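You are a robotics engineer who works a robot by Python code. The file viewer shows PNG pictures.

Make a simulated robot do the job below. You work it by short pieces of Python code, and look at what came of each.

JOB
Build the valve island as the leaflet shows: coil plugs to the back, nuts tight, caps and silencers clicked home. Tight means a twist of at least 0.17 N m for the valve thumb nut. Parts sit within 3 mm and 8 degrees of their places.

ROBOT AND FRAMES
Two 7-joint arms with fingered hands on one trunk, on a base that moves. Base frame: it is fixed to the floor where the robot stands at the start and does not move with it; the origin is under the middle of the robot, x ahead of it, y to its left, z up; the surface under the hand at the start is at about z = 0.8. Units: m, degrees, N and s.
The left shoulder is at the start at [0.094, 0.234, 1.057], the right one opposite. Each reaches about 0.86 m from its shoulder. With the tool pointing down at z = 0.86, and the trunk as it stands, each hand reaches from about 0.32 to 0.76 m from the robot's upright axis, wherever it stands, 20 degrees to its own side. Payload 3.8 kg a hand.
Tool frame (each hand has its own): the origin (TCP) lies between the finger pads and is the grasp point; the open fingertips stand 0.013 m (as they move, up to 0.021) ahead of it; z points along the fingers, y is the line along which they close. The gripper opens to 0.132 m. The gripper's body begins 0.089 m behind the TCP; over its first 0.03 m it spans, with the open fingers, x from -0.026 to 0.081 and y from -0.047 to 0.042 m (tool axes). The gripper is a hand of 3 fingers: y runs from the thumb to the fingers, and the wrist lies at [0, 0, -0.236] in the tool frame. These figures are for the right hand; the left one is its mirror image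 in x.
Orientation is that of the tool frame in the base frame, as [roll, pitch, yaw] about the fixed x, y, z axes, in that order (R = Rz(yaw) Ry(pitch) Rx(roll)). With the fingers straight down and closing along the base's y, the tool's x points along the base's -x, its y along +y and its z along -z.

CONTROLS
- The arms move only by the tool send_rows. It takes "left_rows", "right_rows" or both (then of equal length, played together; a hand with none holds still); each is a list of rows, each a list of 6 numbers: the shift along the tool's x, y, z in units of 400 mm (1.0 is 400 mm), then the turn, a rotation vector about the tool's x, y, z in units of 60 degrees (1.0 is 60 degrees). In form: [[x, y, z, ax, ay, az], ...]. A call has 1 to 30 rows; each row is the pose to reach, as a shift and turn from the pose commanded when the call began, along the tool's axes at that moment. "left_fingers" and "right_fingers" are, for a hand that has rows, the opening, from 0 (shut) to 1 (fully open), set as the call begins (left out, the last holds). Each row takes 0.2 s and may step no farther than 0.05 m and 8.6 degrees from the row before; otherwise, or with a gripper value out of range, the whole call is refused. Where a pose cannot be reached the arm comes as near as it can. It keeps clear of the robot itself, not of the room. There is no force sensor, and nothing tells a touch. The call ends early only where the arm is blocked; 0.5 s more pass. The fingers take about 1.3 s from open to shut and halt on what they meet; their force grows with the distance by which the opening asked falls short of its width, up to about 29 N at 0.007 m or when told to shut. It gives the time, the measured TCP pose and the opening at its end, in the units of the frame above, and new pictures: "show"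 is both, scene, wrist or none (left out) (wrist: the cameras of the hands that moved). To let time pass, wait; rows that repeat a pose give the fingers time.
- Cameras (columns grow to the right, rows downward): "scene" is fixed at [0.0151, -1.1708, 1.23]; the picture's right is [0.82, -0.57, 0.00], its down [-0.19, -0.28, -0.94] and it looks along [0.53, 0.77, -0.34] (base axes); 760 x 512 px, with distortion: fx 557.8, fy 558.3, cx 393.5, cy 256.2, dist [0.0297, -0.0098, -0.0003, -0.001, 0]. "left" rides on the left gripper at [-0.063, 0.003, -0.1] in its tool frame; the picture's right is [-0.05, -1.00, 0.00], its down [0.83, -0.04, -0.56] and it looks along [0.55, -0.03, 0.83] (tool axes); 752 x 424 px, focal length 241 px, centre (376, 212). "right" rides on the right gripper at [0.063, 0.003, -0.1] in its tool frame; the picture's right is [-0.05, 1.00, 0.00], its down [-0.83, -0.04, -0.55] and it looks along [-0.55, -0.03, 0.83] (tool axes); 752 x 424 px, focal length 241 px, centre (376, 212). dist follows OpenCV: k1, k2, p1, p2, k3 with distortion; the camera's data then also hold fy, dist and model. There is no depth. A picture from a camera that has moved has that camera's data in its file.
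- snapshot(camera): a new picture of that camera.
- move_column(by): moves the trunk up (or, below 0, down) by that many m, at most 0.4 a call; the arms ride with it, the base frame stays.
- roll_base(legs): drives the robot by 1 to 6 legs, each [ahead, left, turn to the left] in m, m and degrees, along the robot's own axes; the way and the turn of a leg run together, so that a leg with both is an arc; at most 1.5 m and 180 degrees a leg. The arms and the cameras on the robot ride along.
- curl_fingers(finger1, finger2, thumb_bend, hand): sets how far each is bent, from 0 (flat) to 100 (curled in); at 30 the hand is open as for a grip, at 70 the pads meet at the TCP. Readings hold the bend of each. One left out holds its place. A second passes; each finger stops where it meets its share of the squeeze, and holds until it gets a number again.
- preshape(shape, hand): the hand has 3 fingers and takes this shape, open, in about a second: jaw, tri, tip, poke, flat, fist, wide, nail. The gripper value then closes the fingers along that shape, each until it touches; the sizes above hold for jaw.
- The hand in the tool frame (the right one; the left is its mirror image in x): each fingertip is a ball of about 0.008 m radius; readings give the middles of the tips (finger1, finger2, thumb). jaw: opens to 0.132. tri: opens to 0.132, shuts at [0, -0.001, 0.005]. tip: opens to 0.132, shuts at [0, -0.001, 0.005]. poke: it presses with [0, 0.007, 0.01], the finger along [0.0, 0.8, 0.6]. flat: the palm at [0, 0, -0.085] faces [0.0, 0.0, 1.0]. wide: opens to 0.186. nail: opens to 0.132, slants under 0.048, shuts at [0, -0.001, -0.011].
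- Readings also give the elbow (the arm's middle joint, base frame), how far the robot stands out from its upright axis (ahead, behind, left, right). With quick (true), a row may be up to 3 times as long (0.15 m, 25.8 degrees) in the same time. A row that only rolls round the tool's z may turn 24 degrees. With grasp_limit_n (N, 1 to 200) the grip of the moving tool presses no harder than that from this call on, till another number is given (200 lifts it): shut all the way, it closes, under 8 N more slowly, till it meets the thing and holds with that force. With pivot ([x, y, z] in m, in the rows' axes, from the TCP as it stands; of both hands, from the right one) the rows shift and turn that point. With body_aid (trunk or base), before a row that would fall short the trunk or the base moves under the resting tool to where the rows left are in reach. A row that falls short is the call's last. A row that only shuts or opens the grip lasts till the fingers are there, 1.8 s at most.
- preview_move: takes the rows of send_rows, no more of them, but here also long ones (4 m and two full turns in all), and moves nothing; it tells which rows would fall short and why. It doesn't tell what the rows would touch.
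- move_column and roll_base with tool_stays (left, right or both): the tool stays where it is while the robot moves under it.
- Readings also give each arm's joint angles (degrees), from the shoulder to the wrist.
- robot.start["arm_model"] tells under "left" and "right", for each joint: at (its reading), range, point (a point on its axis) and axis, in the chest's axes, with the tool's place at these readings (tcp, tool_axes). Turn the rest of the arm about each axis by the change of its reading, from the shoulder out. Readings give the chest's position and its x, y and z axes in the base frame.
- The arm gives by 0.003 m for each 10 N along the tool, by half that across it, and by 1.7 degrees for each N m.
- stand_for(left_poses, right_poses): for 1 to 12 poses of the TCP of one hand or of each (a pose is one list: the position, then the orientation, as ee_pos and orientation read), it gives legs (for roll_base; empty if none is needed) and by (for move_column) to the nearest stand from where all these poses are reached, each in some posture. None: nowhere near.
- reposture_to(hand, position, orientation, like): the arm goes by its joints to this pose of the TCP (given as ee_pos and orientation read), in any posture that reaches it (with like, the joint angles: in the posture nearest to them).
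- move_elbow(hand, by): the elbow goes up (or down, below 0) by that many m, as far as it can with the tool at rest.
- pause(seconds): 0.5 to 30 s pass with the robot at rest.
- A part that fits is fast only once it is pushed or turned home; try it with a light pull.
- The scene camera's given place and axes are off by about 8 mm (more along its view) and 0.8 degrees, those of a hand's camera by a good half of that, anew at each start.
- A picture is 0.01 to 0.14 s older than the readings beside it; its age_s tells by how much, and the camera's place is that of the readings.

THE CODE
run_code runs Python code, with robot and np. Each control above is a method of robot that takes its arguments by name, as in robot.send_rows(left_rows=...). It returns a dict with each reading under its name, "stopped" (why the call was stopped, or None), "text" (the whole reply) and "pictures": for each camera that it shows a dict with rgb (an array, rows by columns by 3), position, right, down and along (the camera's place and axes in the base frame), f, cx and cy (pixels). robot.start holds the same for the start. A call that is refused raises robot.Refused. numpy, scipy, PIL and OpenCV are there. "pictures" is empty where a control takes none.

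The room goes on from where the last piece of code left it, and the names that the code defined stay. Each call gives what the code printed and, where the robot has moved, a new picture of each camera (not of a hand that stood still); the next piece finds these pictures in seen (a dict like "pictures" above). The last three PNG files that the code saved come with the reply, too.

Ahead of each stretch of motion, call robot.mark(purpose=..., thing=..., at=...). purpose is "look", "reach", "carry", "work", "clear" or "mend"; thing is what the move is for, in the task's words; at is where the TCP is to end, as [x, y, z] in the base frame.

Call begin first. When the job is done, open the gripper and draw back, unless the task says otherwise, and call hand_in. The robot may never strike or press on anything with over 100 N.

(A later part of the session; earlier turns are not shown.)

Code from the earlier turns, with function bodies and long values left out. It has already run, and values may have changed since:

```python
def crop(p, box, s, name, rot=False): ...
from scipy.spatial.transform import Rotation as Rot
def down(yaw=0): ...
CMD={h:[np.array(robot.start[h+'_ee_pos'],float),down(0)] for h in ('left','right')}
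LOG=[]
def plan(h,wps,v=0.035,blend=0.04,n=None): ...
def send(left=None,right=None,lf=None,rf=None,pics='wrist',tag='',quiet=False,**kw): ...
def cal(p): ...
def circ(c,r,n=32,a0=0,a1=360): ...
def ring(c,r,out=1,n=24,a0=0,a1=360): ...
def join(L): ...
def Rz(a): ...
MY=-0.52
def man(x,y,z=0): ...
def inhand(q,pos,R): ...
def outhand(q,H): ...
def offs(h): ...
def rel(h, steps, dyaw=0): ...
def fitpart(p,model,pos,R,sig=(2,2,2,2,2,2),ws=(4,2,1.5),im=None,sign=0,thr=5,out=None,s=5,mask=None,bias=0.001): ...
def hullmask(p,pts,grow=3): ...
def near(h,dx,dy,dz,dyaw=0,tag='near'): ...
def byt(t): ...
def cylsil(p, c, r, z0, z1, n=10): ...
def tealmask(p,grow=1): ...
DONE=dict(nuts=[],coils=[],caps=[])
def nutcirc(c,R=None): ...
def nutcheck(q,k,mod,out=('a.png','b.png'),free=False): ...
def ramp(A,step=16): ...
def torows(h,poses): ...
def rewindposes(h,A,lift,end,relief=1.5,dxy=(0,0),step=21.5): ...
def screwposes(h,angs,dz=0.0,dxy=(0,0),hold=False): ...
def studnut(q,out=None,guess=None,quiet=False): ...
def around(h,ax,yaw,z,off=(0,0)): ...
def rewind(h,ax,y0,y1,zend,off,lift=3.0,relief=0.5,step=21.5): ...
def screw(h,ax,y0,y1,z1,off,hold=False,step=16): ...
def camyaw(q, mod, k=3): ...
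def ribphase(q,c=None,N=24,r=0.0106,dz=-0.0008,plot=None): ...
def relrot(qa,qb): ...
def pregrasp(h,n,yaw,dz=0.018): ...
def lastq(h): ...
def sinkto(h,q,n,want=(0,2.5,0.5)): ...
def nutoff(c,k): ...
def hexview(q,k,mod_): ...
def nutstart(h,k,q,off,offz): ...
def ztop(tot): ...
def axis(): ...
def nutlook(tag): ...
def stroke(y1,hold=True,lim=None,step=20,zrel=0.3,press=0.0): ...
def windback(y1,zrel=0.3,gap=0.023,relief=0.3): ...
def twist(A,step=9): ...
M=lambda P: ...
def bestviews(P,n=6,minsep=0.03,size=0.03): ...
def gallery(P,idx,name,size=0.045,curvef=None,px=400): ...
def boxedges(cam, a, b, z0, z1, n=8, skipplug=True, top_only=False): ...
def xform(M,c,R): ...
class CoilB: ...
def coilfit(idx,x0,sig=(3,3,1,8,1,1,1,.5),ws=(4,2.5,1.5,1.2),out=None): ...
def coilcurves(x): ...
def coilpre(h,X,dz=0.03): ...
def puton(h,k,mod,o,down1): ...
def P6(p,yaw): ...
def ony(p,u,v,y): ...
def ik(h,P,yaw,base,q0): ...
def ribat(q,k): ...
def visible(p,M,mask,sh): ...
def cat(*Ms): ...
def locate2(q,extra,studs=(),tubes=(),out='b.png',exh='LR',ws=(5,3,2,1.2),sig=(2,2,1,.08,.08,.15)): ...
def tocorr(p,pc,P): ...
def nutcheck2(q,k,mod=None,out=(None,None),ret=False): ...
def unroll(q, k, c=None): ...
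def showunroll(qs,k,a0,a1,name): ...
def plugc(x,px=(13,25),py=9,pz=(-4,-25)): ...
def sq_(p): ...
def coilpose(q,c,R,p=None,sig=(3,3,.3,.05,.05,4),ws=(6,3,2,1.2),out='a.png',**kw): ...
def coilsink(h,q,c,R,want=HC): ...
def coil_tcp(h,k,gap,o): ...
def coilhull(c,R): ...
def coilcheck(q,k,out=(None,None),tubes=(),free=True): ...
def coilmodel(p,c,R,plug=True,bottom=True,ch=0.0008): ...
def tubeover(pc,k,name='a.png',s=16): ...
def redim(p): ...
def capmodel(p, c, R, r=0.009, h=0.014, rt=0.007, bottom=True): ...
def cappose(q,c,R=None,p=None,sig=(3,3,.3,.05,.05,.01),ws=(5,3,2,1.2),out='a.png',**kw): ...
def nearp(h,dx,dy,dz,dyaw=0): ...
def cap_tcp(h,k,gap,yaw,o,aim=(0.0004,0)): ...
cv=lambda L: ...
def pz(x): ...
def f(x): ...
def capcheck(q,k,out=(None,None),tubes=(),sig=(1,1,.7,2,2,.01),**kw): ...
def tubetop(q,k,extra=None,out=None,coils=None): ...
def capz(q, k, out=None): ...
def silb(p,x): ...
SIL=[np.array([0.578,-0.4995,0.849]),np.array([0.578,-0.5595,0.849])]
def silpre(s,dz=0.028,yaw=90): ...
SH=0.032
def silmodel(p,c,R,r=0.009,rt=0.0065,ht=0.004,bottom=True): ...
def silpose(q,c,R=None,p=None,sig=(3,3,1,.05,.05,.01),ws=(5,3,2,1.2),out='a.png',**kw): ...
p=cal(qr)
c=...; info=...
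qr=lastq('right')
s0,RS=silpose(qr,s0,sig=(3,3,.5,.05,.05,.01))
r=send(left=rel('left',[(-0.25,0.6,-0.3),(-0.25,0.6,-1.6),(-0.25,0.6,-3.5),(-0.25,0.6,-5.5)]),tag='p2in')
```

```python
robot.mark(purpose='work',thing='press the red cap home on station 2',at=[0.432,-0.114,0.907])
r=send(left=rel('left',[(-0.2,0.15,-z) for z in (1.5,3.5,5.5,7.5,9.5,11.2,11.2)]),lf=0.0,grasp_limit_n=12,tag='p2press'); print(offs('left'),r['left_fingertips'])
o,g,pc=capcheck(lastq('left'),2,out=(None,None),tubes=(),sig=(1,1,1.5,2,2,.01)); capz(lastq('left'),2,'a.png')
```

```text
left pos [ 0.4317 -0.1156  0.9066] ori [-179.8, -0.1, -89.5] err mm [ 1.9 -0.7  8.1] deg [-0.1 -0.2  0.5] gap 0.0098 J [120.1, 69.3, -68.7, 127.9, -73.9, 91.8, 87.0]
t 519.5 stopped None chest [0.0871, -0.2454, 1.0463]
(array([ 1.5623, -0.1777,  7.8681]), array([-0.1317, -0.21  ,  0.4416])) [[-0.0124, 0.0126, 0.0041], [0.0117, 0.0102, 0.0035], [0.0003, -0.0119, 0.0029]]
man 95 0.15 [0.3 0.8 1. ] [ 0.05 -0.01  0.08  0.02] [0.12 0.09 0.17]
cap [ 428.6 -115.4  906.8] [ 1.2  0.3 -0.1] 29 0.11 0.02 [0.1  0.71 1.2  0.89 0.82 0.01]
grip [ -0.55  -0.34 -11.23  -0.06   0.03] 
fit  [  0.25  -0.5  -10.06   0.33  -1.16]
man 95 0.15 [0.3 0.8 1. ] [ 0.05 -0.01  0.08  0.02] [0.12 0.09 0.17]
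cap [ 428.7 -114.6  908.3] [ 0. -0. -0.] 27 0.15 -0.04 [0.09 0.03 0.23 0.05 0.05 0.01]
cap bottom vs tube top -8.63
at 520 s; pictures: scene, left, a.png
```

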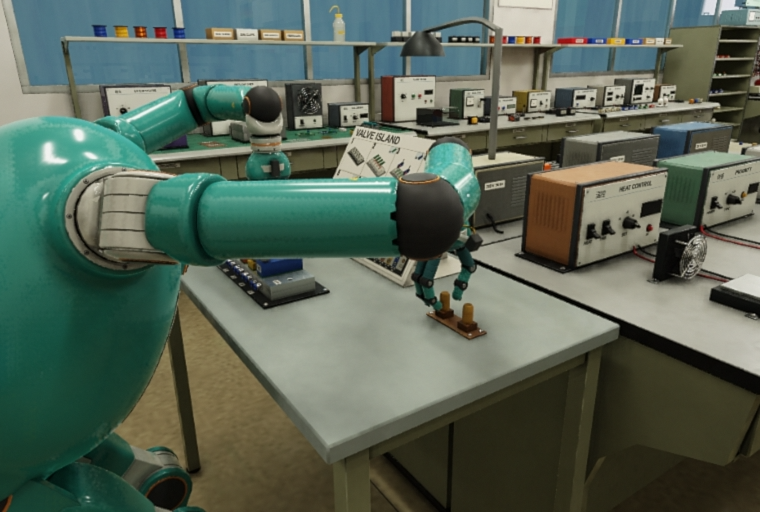

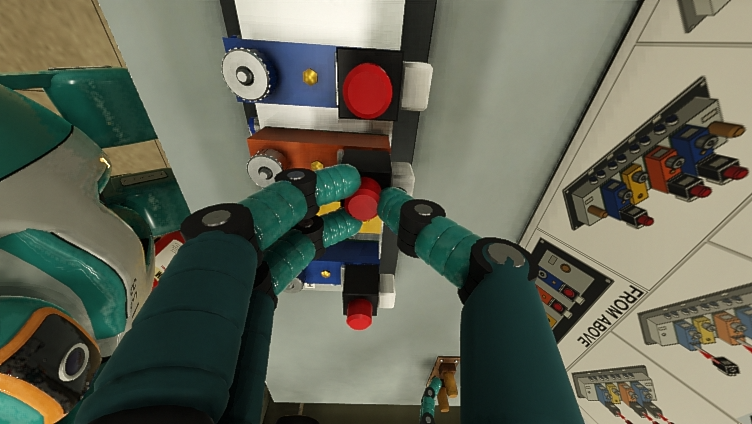

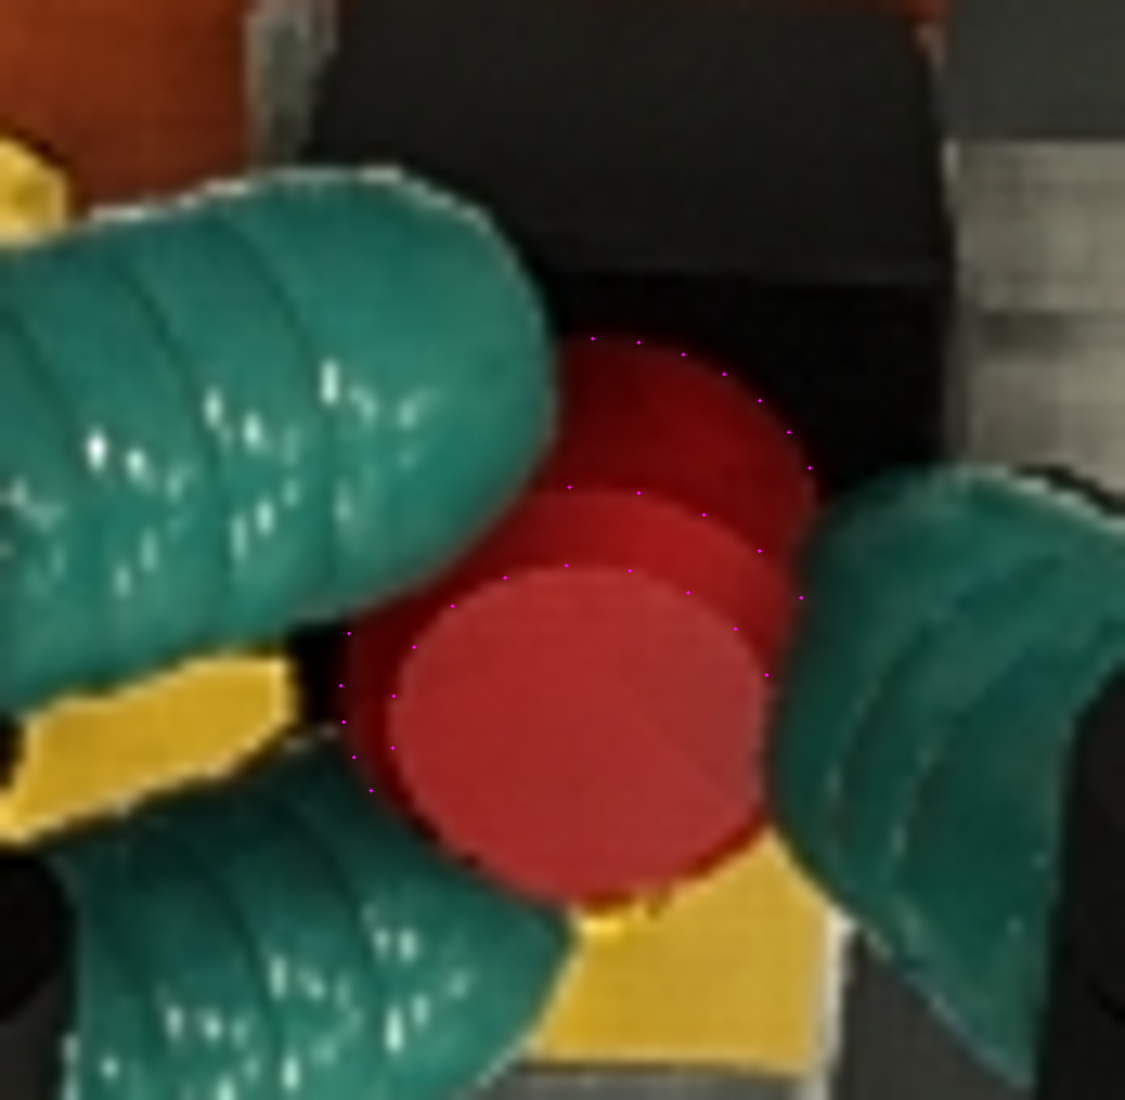

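```python
robot.mark(purpose='work',thing='light pull on the red cap of station 2',at=[0.432,-0.115,0.910])
r=send(left=rel('left',[(0,0,3.0),(0,0,5.8),(0,0,7.7),(0,0,8.8),(0,0,9.3)]),lf=0.0,grasp_limit_n=4,tag='p2pull'); print(offs('left'),r['left_fingertips'])
o,g,pc=capcheck(lastq('left'),2,out=(None,None),tubes=(),sig=(1,1,1.5,2,2,.01)); capz(lastq('left'),2,'a.png')
```

```text
left pos [ 0.4318 -0.1143  0.9085] ori [-179.8, -0.1, -89.5] err mm [2.  0.6 0.7] deg [-0.1 -0.2  0.5] gap 0.0086 J [120.4, 69.3, -68.4, 127.7, -73.4, 92.1, 86.9]
t 520.7 stopped None chest [0.0892, -0.2441, 1.0459]
(array([2.519 , 0.9279, 0.8667]), array([-0.1537, -0.1698,  0.4077])) [[-0.0119, 0.0117, 0.0048], [0.0119, 0.0122, 0.0049], [0.0003, -0.0123, 0.0045]]
man 95 0.13 [1.  0.8 0.7] [ 0.01 -0.02  0.07 -0.02] [0.12 0.08 0.16]
cap [ 428.6 -114.6  907.9] [ 0.2 -0.1 -0.1] 31 0.09 -0.06 [0.09 0.57 0.96 0.8  0.73 0.01]
grip [-0.21  0.11 -8.7  -0.03  0.02] 
fit  [ 0.35  0.01 -8.96 -0.13 -0.19]
man 95 0.13 [1.  0.8 0.7] [ 0.01 -0.02  0.07 -0.02] [0.12 0.08 0.16]
cap [ 428.6 -114.6  908. ] [ 0. -0.  0.] 32 0.09 -0.06 [0.07 0.03 0.2  0.05 0.05 0.01]
cap bottom vs tube top -8.91
at 521 s; pictures: scene, a.png
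```

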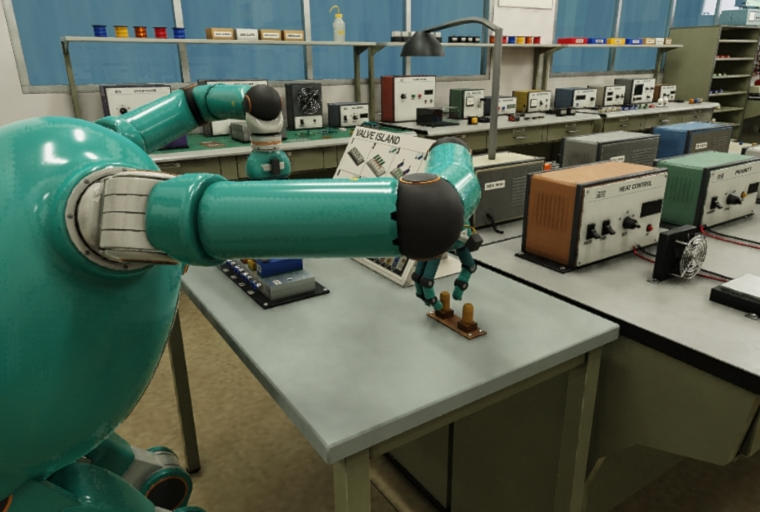

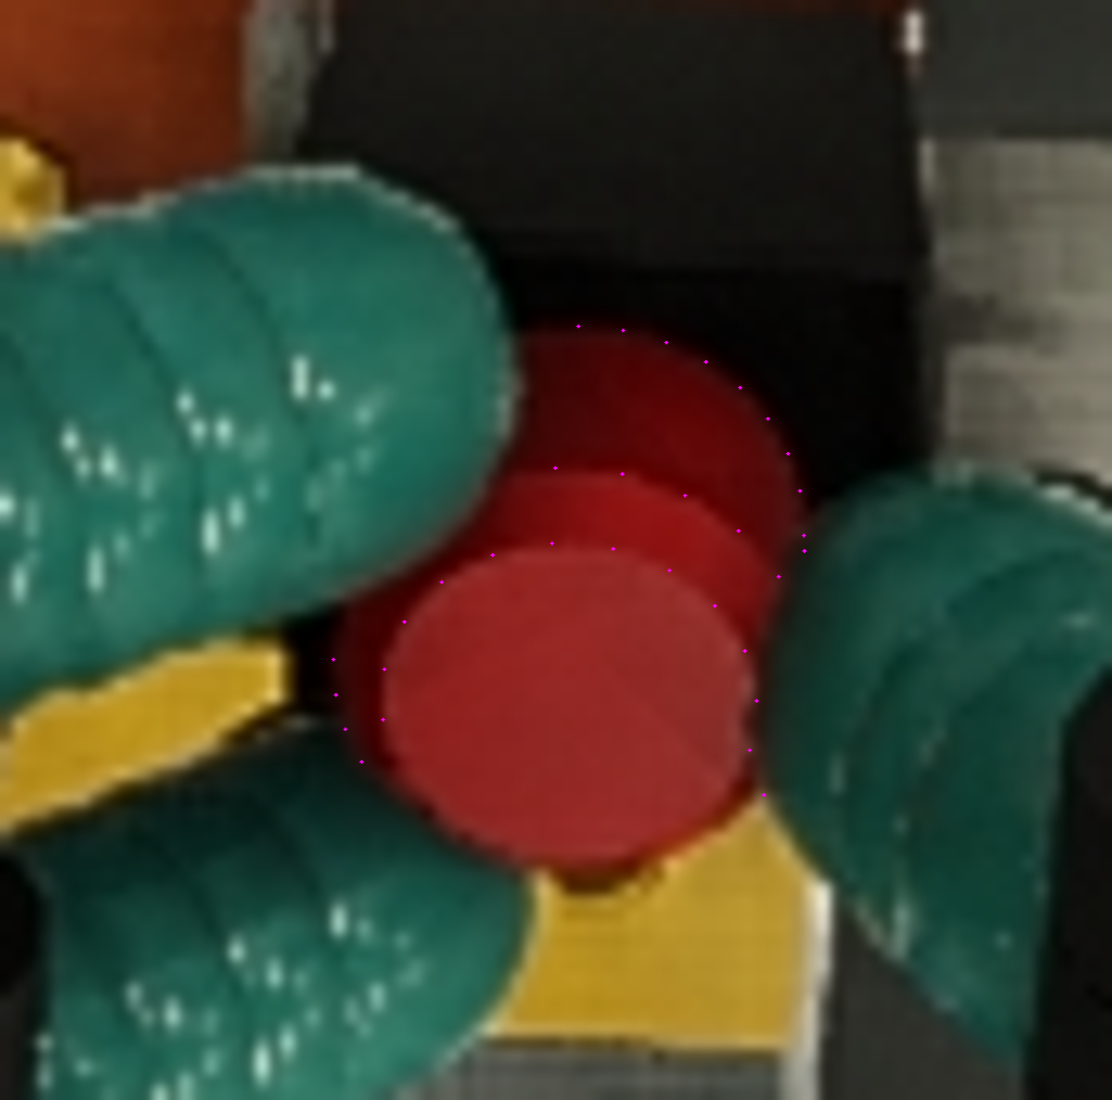

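```python
DONE['caps'].append(2)
robot.mark(purpose='reach',thing='first silencer (right hand); the left hand lets go of the cap on station 2',at=[0.580,-0.4996,0.840])
r=send(left=[tuple(CMD['left'])]*3,right=rel('right',[(0.7,0.15,0),(0.9,0.2,0),(0.9,0.2,0)]),lf=0.036,rf=0.0,grasp_limit_n=10,tag='s0grip'); print(offs('right'))
qr=lastq('right'); s0,RS=silpose(qr,s0,sig=(2,2,.3,1.5,1.5,.01),ws=(3,2,1.2)); print(inhand(qr,s0,RS)[0]*1000,r['right_fingertips']); capz(lastq('left'),2,'b.png')
```

```text
left pos [ 0.4329 -0.1146  0.91  ] ori [-179.8, -0.3, -89.7] err mm [3.1 0.3 2.2] deg [-0.3 -0.2  0.3] gap 0.0348 J [120.5, 69.3, -68.3, 127.6, -73.3, 92.2, 86.9]
right pos [ 0.5814 -0.4986  0.8375] ori [-179.9, 0.1, -90.2] err mm [ 0.  -1.5 -1.1] deg [ 0.1 -0.1 -0.2] gap 0.0083 J [102.2, 73.8, -64.3, 99.5, 93.1, -91.8, -129.9]
t 523.0 stopped None chest [0.0891, -0.2441, 1.046]
(array([ 0.1276, -0.6619, -0.1265]), array([ 0.0929, -0.1233, -0.1806]))
sil [ 579.  -499.1  848.1] [ 0.07 -1.02] 40 0.12 0.02 [0.08 0.23 0.29 0.37 0.34 0.01]
[ 1.2925  2.0339 -9.2941] [[0.0118, 0.0123, 0.0064], [-0.012, 0.0113, 0.0051], [0.0002, -0.0137, 0.0044]]
man 104 0.13 [0.9 0.7 0.3] [ 0.    0.   -0.07  0.03] [0.1  0.08 0.14]
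cap [ 428.6 -114.6  907.8] [ 0. -0.  0.] 60 0.09 0.06 [0.04 0.03 0.16 0.05 0.05 0.01]
cap bottom vs tube top -9.05
at 523 s; pictures: scene, right, left, a.png, b.png
```

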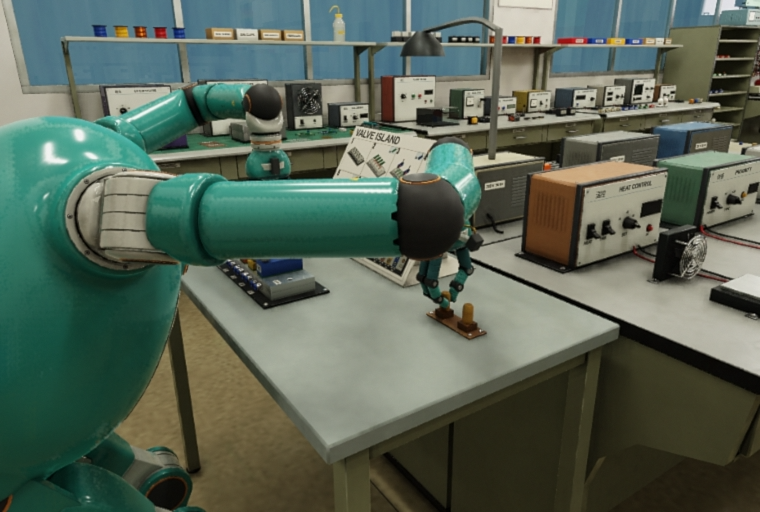

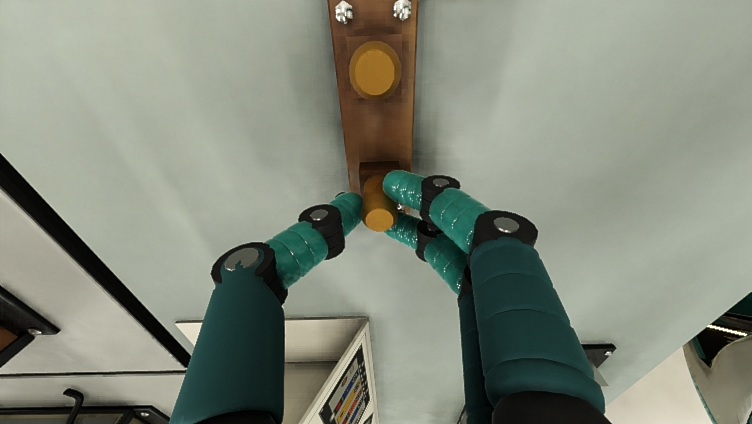

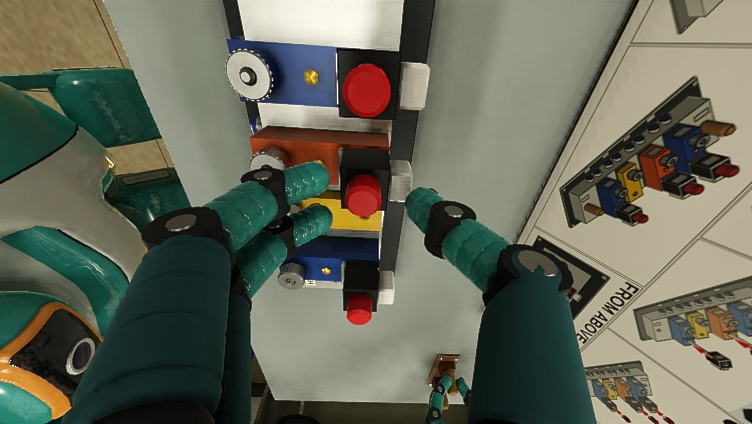

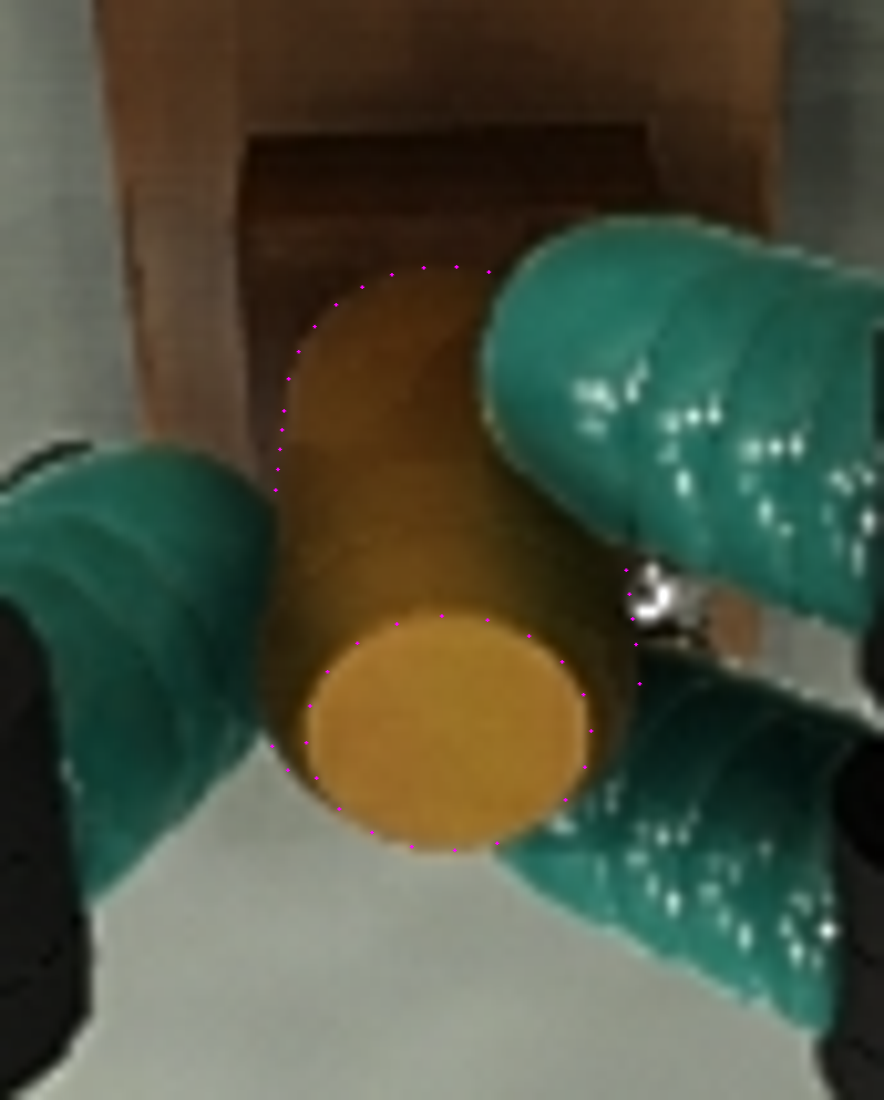

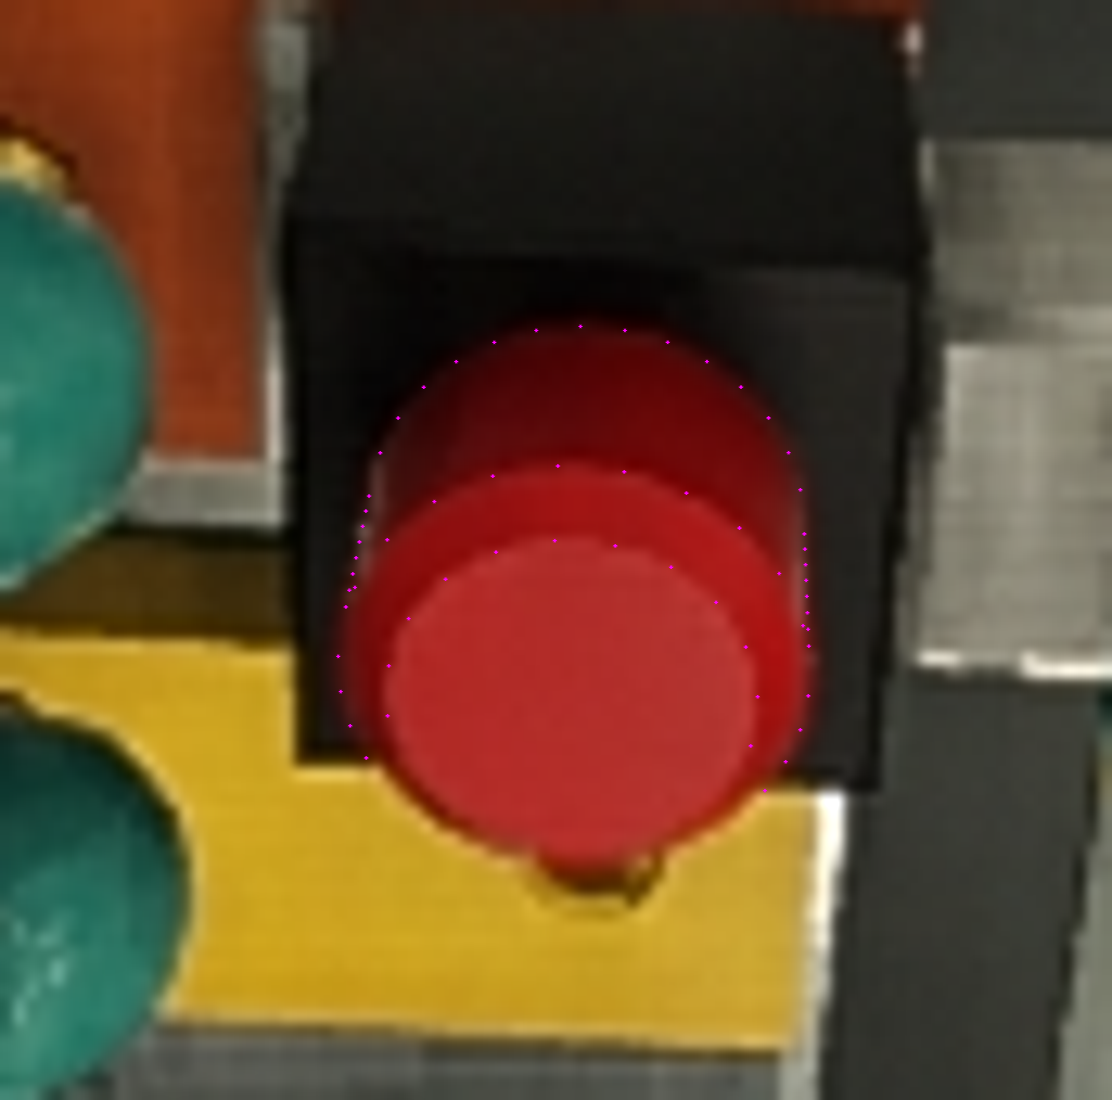

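```python
HS=inhand(qr,s0,RS)
def sil_tcp(sy,lift,o,yaw=90):
    R=down(yaw); return man(0,sy*0.118,lift+SH)-R.apply(HS[0])-np.array(o)/1000,R
pr,Rr=sil_tcp(-1,0.024,(-0.4,-1.6,1.0)); p0,R0_=CMD['right']; l0,RL0=CMD['left']
first=rel('right',[(0,0,2.5),(0,0,8),(0,0,17)])
sv=list(CMD['right']); CMD['right']=list(first[-1])
PR=first+plan('right',[(p0+[0,0,0.06],R0_),(np.array([pr[0]+0.012,pr[1]-0.02,0.897]),Rr),(pr,Rr)],v=0.030,blend=0.04); CMD['right']=sv
PL=plan('left',[(l0+[0,0,0.045],RL0),(np.array([0.45,0.20,0.96]),RL0)],v=0.035,blend=0.03)
print(len(PL),len(PR)); 
for a in PR: print(np.round(a[0],3))
robot.mark(purpose='carry',thing='silencer to the right EXH hole; the left hand draws back',at=[float(pr[0]),float(pr[1]),0.857])
r=send(left=PL,right=PR,tag='s0pre'); print(offs('right'),r['right_fingertips'])
def silcheck(q,sy,out=(None,None),sig=(1.5,1.5,.5,3,3,.01),ws=(4,3,2,1.2),**kw):
    p=cal(q); c,R=outhand(q,HS)
    hull=np.vstack([c+R.apply(circ((0,0,z),rr,16)[0]) for z,rr in ((0,.0095),(-SH,.0095),(-SH-.013,.005))])
    p,pc,mp=locate2(q,hullmask(p,hull),out=out[1],**kw)
    D=Rot.from_matrix(np.array([pc['right'],pc['down'],pc['along']]).T@np.array([p['right'],p['down'],p['along']]))
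    c=tocorr(p,pc,c); R=D*R
    def f(c,R):
        ax=Rz(MY).inv().apply(R.apply([0,0,1])); return np.r_[Rz(MY).inv().apply(c+R.apply([0,0,-SH-STEM])-man(0,sy*.118,0))*1000,np.degrees(ax[:2])]
    g=f(c,R); c,R=silpose(q,c,R,p=pc,sig=sig,ws=ws,out=out[0]); o=f(c,R); print('tip grip',np.round(g,2),'\ntip fit ',np.round(o,2)); return o,g,pc,c,R
STEM=0.012
o,g,pc,c,R=silcheck(lastq('right'),-1,out=('a.png','b.png'))
```

```text
15 19
[ 0.581 -0.497  0.841]
[ 0.581 -0.497  0.847]
[ 0.581 -0.497  0.856]
[ 0.581 -0.497  0.867]
[ 0.577 -0.491  0.888]
[ 0.561 -0.47   0.898]
[ 0.544 -0.448  0.898]
[ 0.527 -0.425  0.898]
[ 0.51  -0.403  0.898]
[ 0.493 -0.38   0.898]
[ 0.476 -0.357  0.898]
[ 0.46  -0.335  0.897]
[ 0.443 -0.312  0.897]
[ 0.426 -0.29   0.896]
[ 0.414 -0.273  0.892]
[ 0.407 -0.263  0.887]
[ 0.404 -0.257  0.883]
[ 0.402 -0.255  0.881]
[ 0.401 -0.253  0.88 ]
left pos [0.4505 0.1992 0.9631] ori [-179.8, -0.3, -89.7] err mm [ 0.5 -0.8  3.1] deg [-0.3 -0.2  0.3] gap 0.0348 J [107.8, 114.0, -64.6, 109.3, -69.5, 97.7, 24.6]
right pos [ 0.401  -0.2553  0.8804] ori [179.9, 0.4, -89.7] err mm [-0.4 -1.8  0.4] deg [0.4 0.1 0.3] gap 0.0085 J [117.9, 44.0, -66.1, 122.2, 98.9, -95.2, -75.0]
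t 527.3 stopped None chest [0.0878, -0.2453, 1.0477]
(array([-0.627 , -1.7481,  0.9233]), array([0.3604, 0.0703, 0.2513])) [[0.0111, 0.0116, 0.0047], [-0.0118, 0.0096, 0.0046], [0.0007, -0.0126, 0.0039]]
man 155 0.15 [ 0.9 -0.1  1.2] [-0.02  0.01  0.01  0.07] [0.09 0.11 0.1 ]
sil [ 397.5 -256.1  889.6] [-0.28 -1.31] 43 0.16 0.02 [0.08 0.35 0.47 0.41 0.33 0.01]
tip grip [-1.59  0.98 11.31  0.34 -1.21] 
tip fit  [-1.26  1.26 11.33 -0.27 -1.31]
at 527 s; pictures: scene, right, left, b.png, a.png
```

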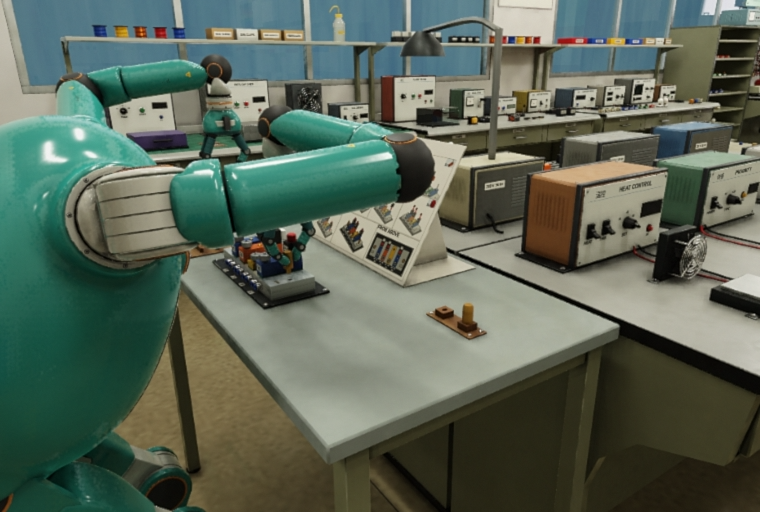

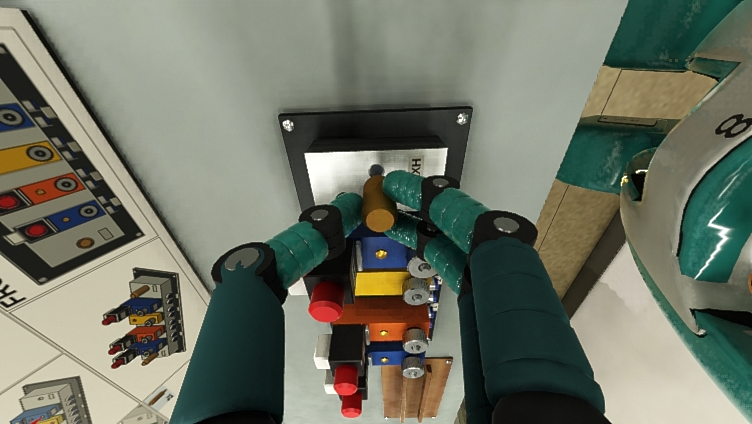

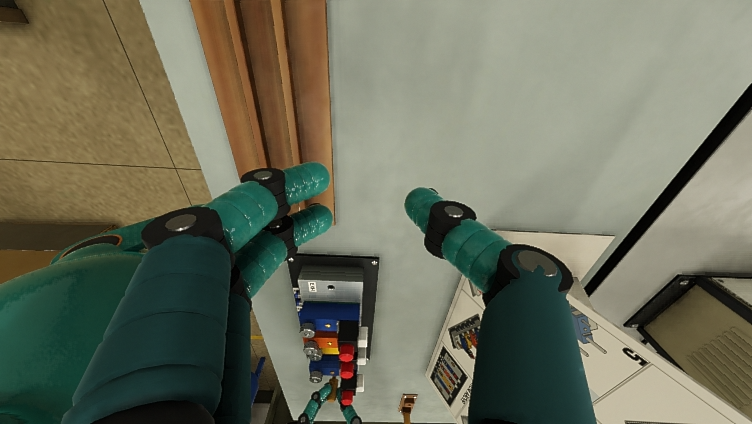

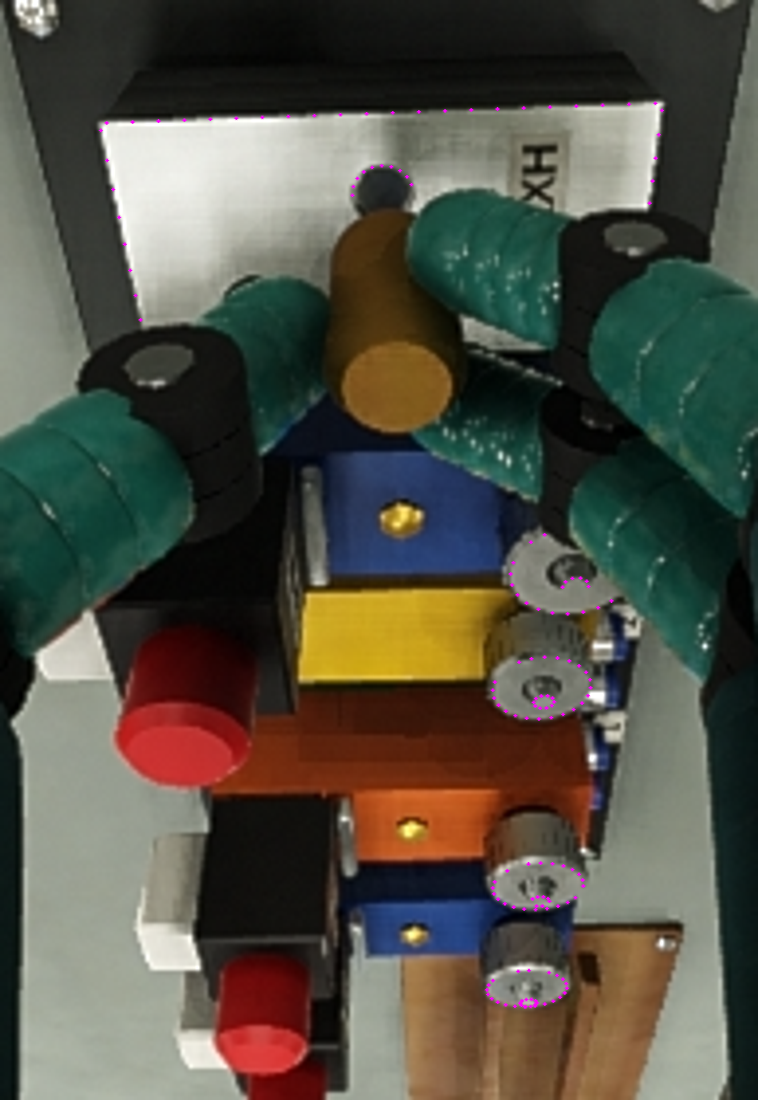

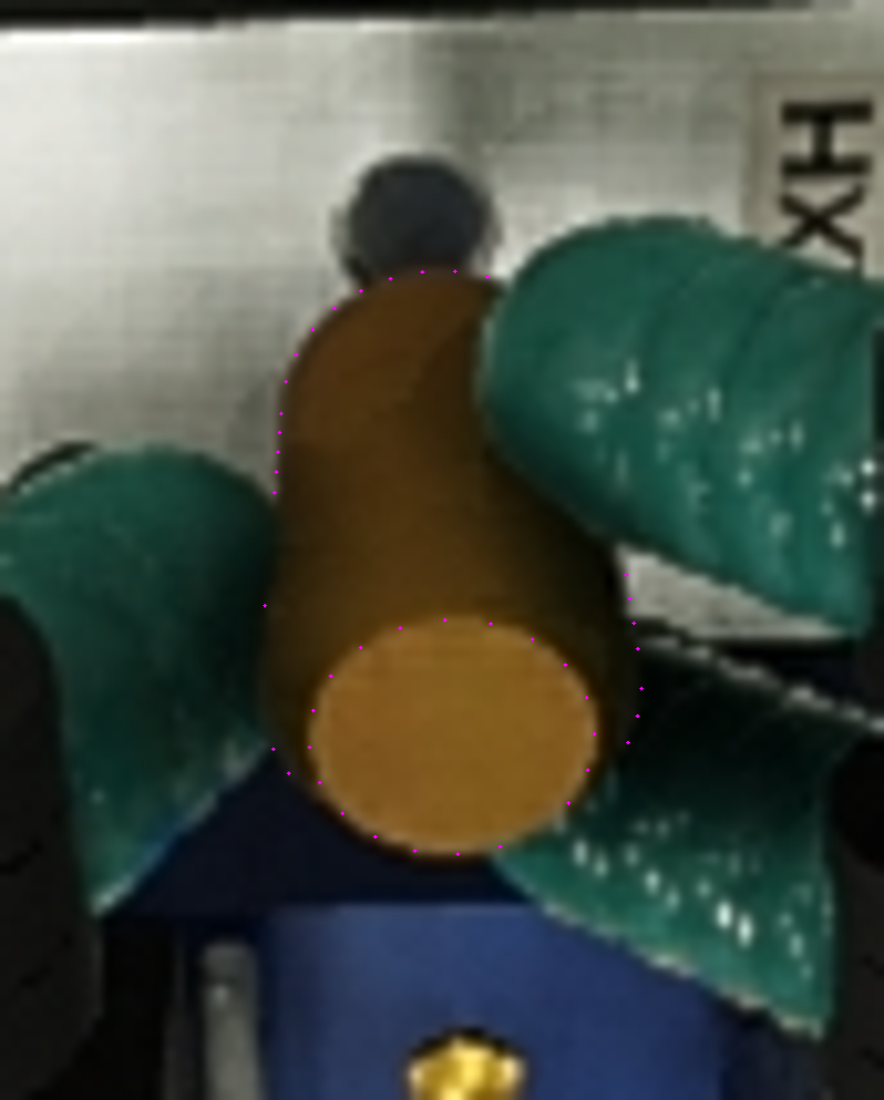

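```python
for t in ('p2pre2','p2near'):
    qq=[x for x in LOG if x['cam']=='right' and x['tag']==t][-1]
    for SHt in (0.032,0.0325,0.033):
        SH=SHt; print(t,SHt,end=' '); silpose(qq,np.array([0.5782,-0.4995,0.848]),sig=(2,2,.3,3,3,.01),ws=(3,2,1.2),out=None)
SH=0.032
sc=robot.snapshot(camera='scene')['pictures']['scene']; crop(sc,(255,235,320,300),14,'a.png')
crop(lastq('left'),(305,360,365,420),14,'b.png')
```

```text
p2pre2 0.032 sil [ 578.  -499.8  848. ] [-0.24 -1.14] 66 0.18 -0.01 [0.08 0.2  0.3  0.47 0.31 0.01]
p2pre2 0.0325 sil [ 578.  -499.8  848. ] [-0.26 -1.19] 66 0.18 -0.01 [0.08 0.2  0.3  0.45 0.29 0.01]
p2pre2 0.033 sil [ 578.  -499.8  848. ] [-0.18 -1.46] 66 0.17 -0.02 [0.08 0.2  0.3  0.45 0.29 0.01]
p2near 0.032 sil [ 578.3 -499.1  848. ] [-0.06 -0.2 ] 66 0.18 0.1 [0.07 0.24 0.3  0.38 0.26 0.01]
p2near 0.0325 sil [ 578.3 -499.1  848. ] [-0.06 -0.57] 66 0.2 0.09 [0.07 0.24 0.3  0.37 0.26 0.01]
p2near 0.033 sil [ 578.3 -499.1  848. ] [-0.17 -1.07] 66 0.17 0.08 [0.07 0.24 0.3  0.37 0.26 0.01]
at 527 s; pictures: a.png, b.png
```

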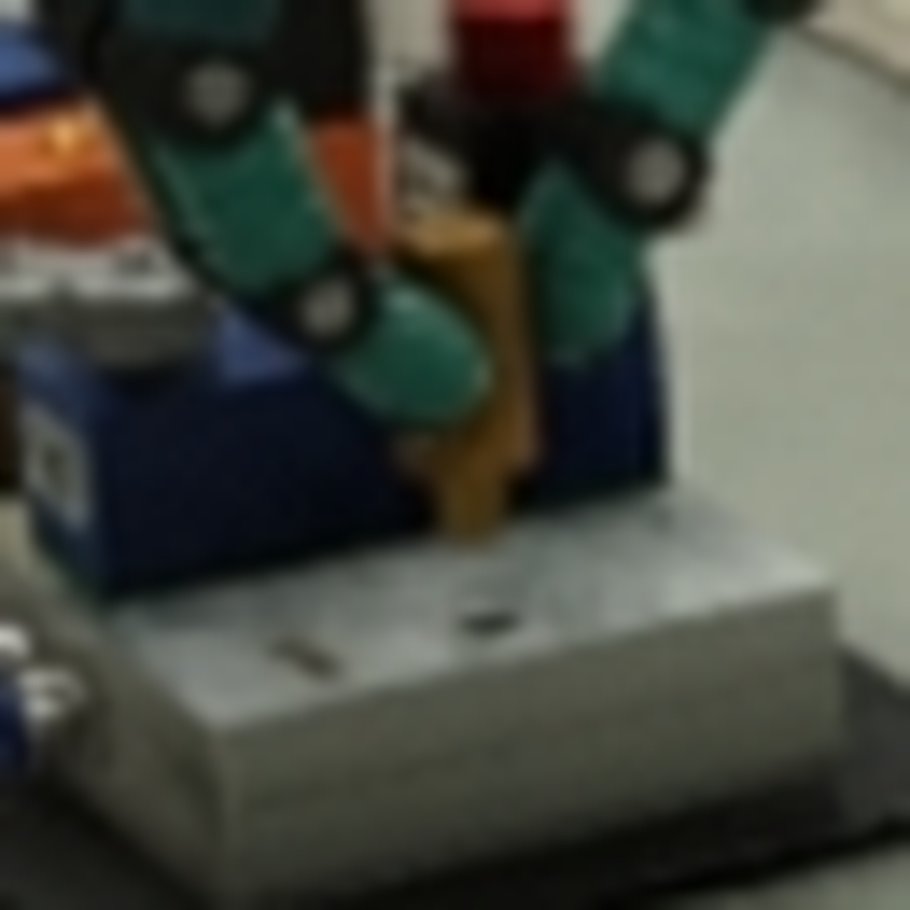

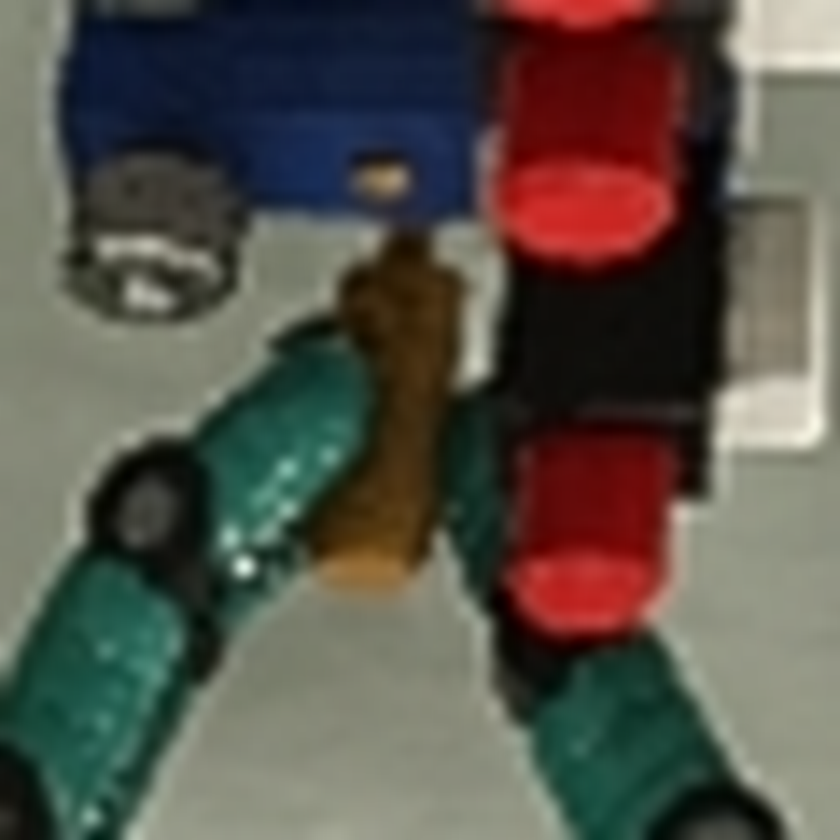

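```python
r=near('right',0.9,-0.6,9.3,tag='s0near')
o,g,pc,c,R=silcheck(lastq('right'),-1,out=('a.png',None))
sc=robot.snapshot(camera='scene')['pictures']['scene']; crop(sc,(255,235,320,300),14,'b.png')
```

```text
right pos [ 0.4026 -0.2549  0.8713] ori [179.9, 0.4, -89.8] err mm [ 0.3 -0.8  0.6] deg [0.4 0.1 0.2] gap 0.0083 J [116.9, 43.7, -66.9, 122.3, 97.5, -94.7, -75.1]
t 528.4 stopped None chest [0.0878, -0.2453, 1.0477]
(array([-0.3744, -0.7591,  0.7285]), array([0.3269, 0.0975, 0.2237]))
man 150 0.19 [ 0.8 -0.1  0.1] [-0.06  0.01 -0.08  0.34] [0.1  0.16 0.14]
sil [ 398.6 -256.   880.3] [-0.62 -1.01] 44 0.13 0.0 [0.08 0.35 0.46 0.37 0.32 0.01]
tip grip [-0.31  1.04  2.01  0.32 -1.21] 
tip fit  [ 0.12  1.15  2.01 -0.61 -1.01]
at 528 s; pictures: scene, right, a.png, b.png
```

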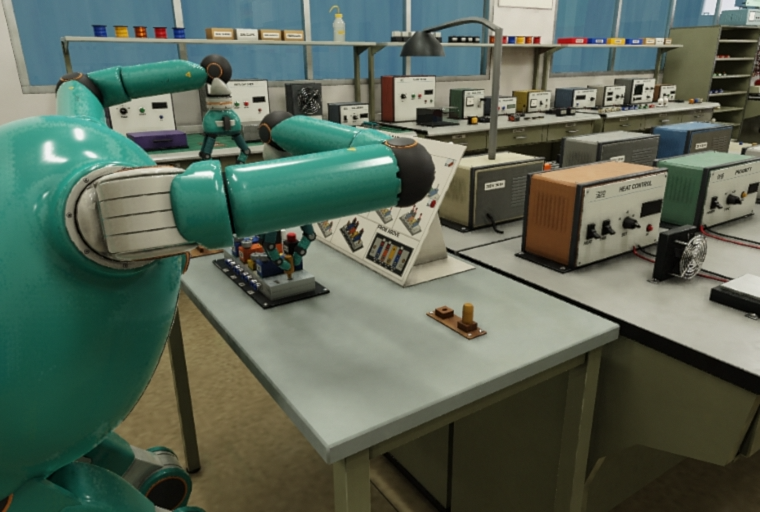

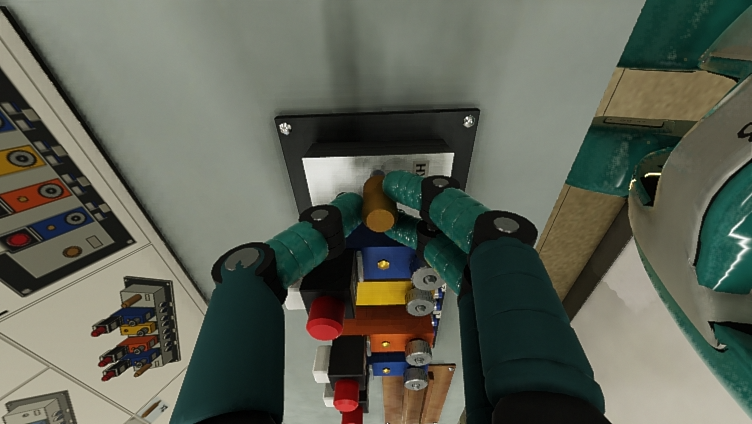

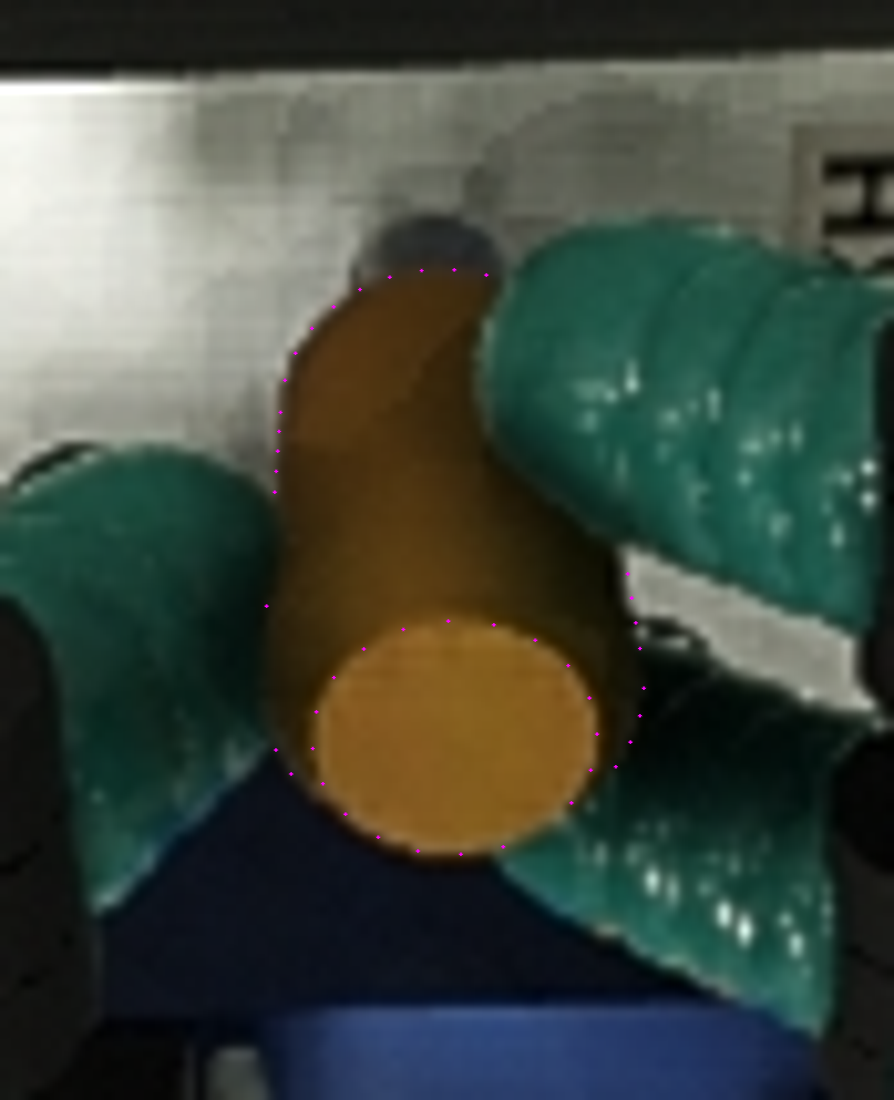

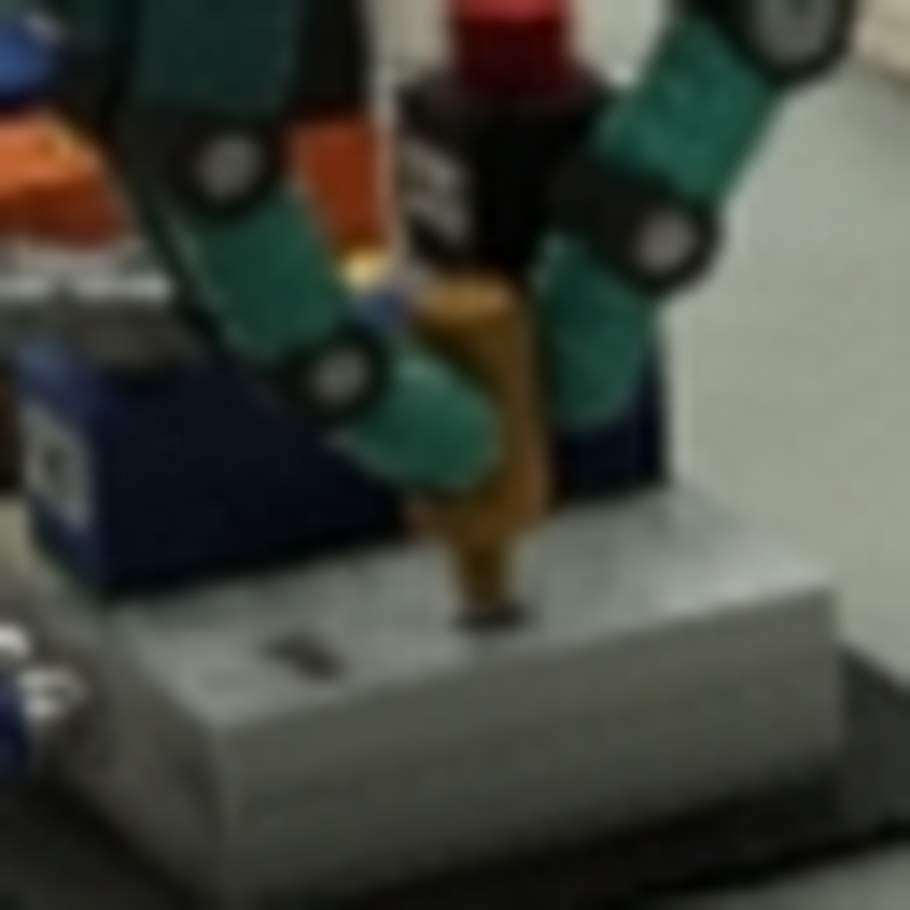

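```python
r=send(right=rel('right',[(0,-0.6,-0.5),(0,-0.6,-2.0),(0,-0.6,-4.0),(0,-0.6,-6.5)]),tag='s0in'); print(offs('right'),r['right_fingertips'])
o,g,pc,c,R=silcheck(lastq('right'),-1,out=('a.png',None))
sc=robot.snapshot(camera='scene')['pictures']['scene']; crop(sc,(255,235,320,300),14,'b.png')
```

```text
right pos [ 0.4017 -0.2559  0.8653] ori [179.9, 0.3, -89.8] err mm [-0.6 -1.2  1.1] deg [0.3 0.1 0.2] gap 0.0083 J [116.2, 43.8, -67.4, 122.6, 96.6, -94.3, -75.2]
t 529.6 stopped None chest [0.0878, -0.2452, 1.0477]
(array([-0.6451, -1.1922,  1.0609]), array([0.2809, 0.0947, 0.2322])) [[0.0111, 0.0116, 0.0047], [-0.0115, 0.0106, 0.0046], [0.0007, -0.0126, 0.0039]]
man 144 0.24 [0.2 0.2 0.1] [-0.14  0.05 -0.13  0.28] [0.11 0.15 0.12]
sil [ 399.  -257.4  873.8] [-0.39 -1.19] 43 0.12 0.02 [0.07 0.35 0.47 0.38 0.33 0.01]
tip grip [-0.   -0.25 -4.53  0.31 -1.31] 
tip fit  [ 0.28 -0.14 -4.53 -0.38 -1.19]
at 530 s; pictures: scene, right, a.png, b.png
```

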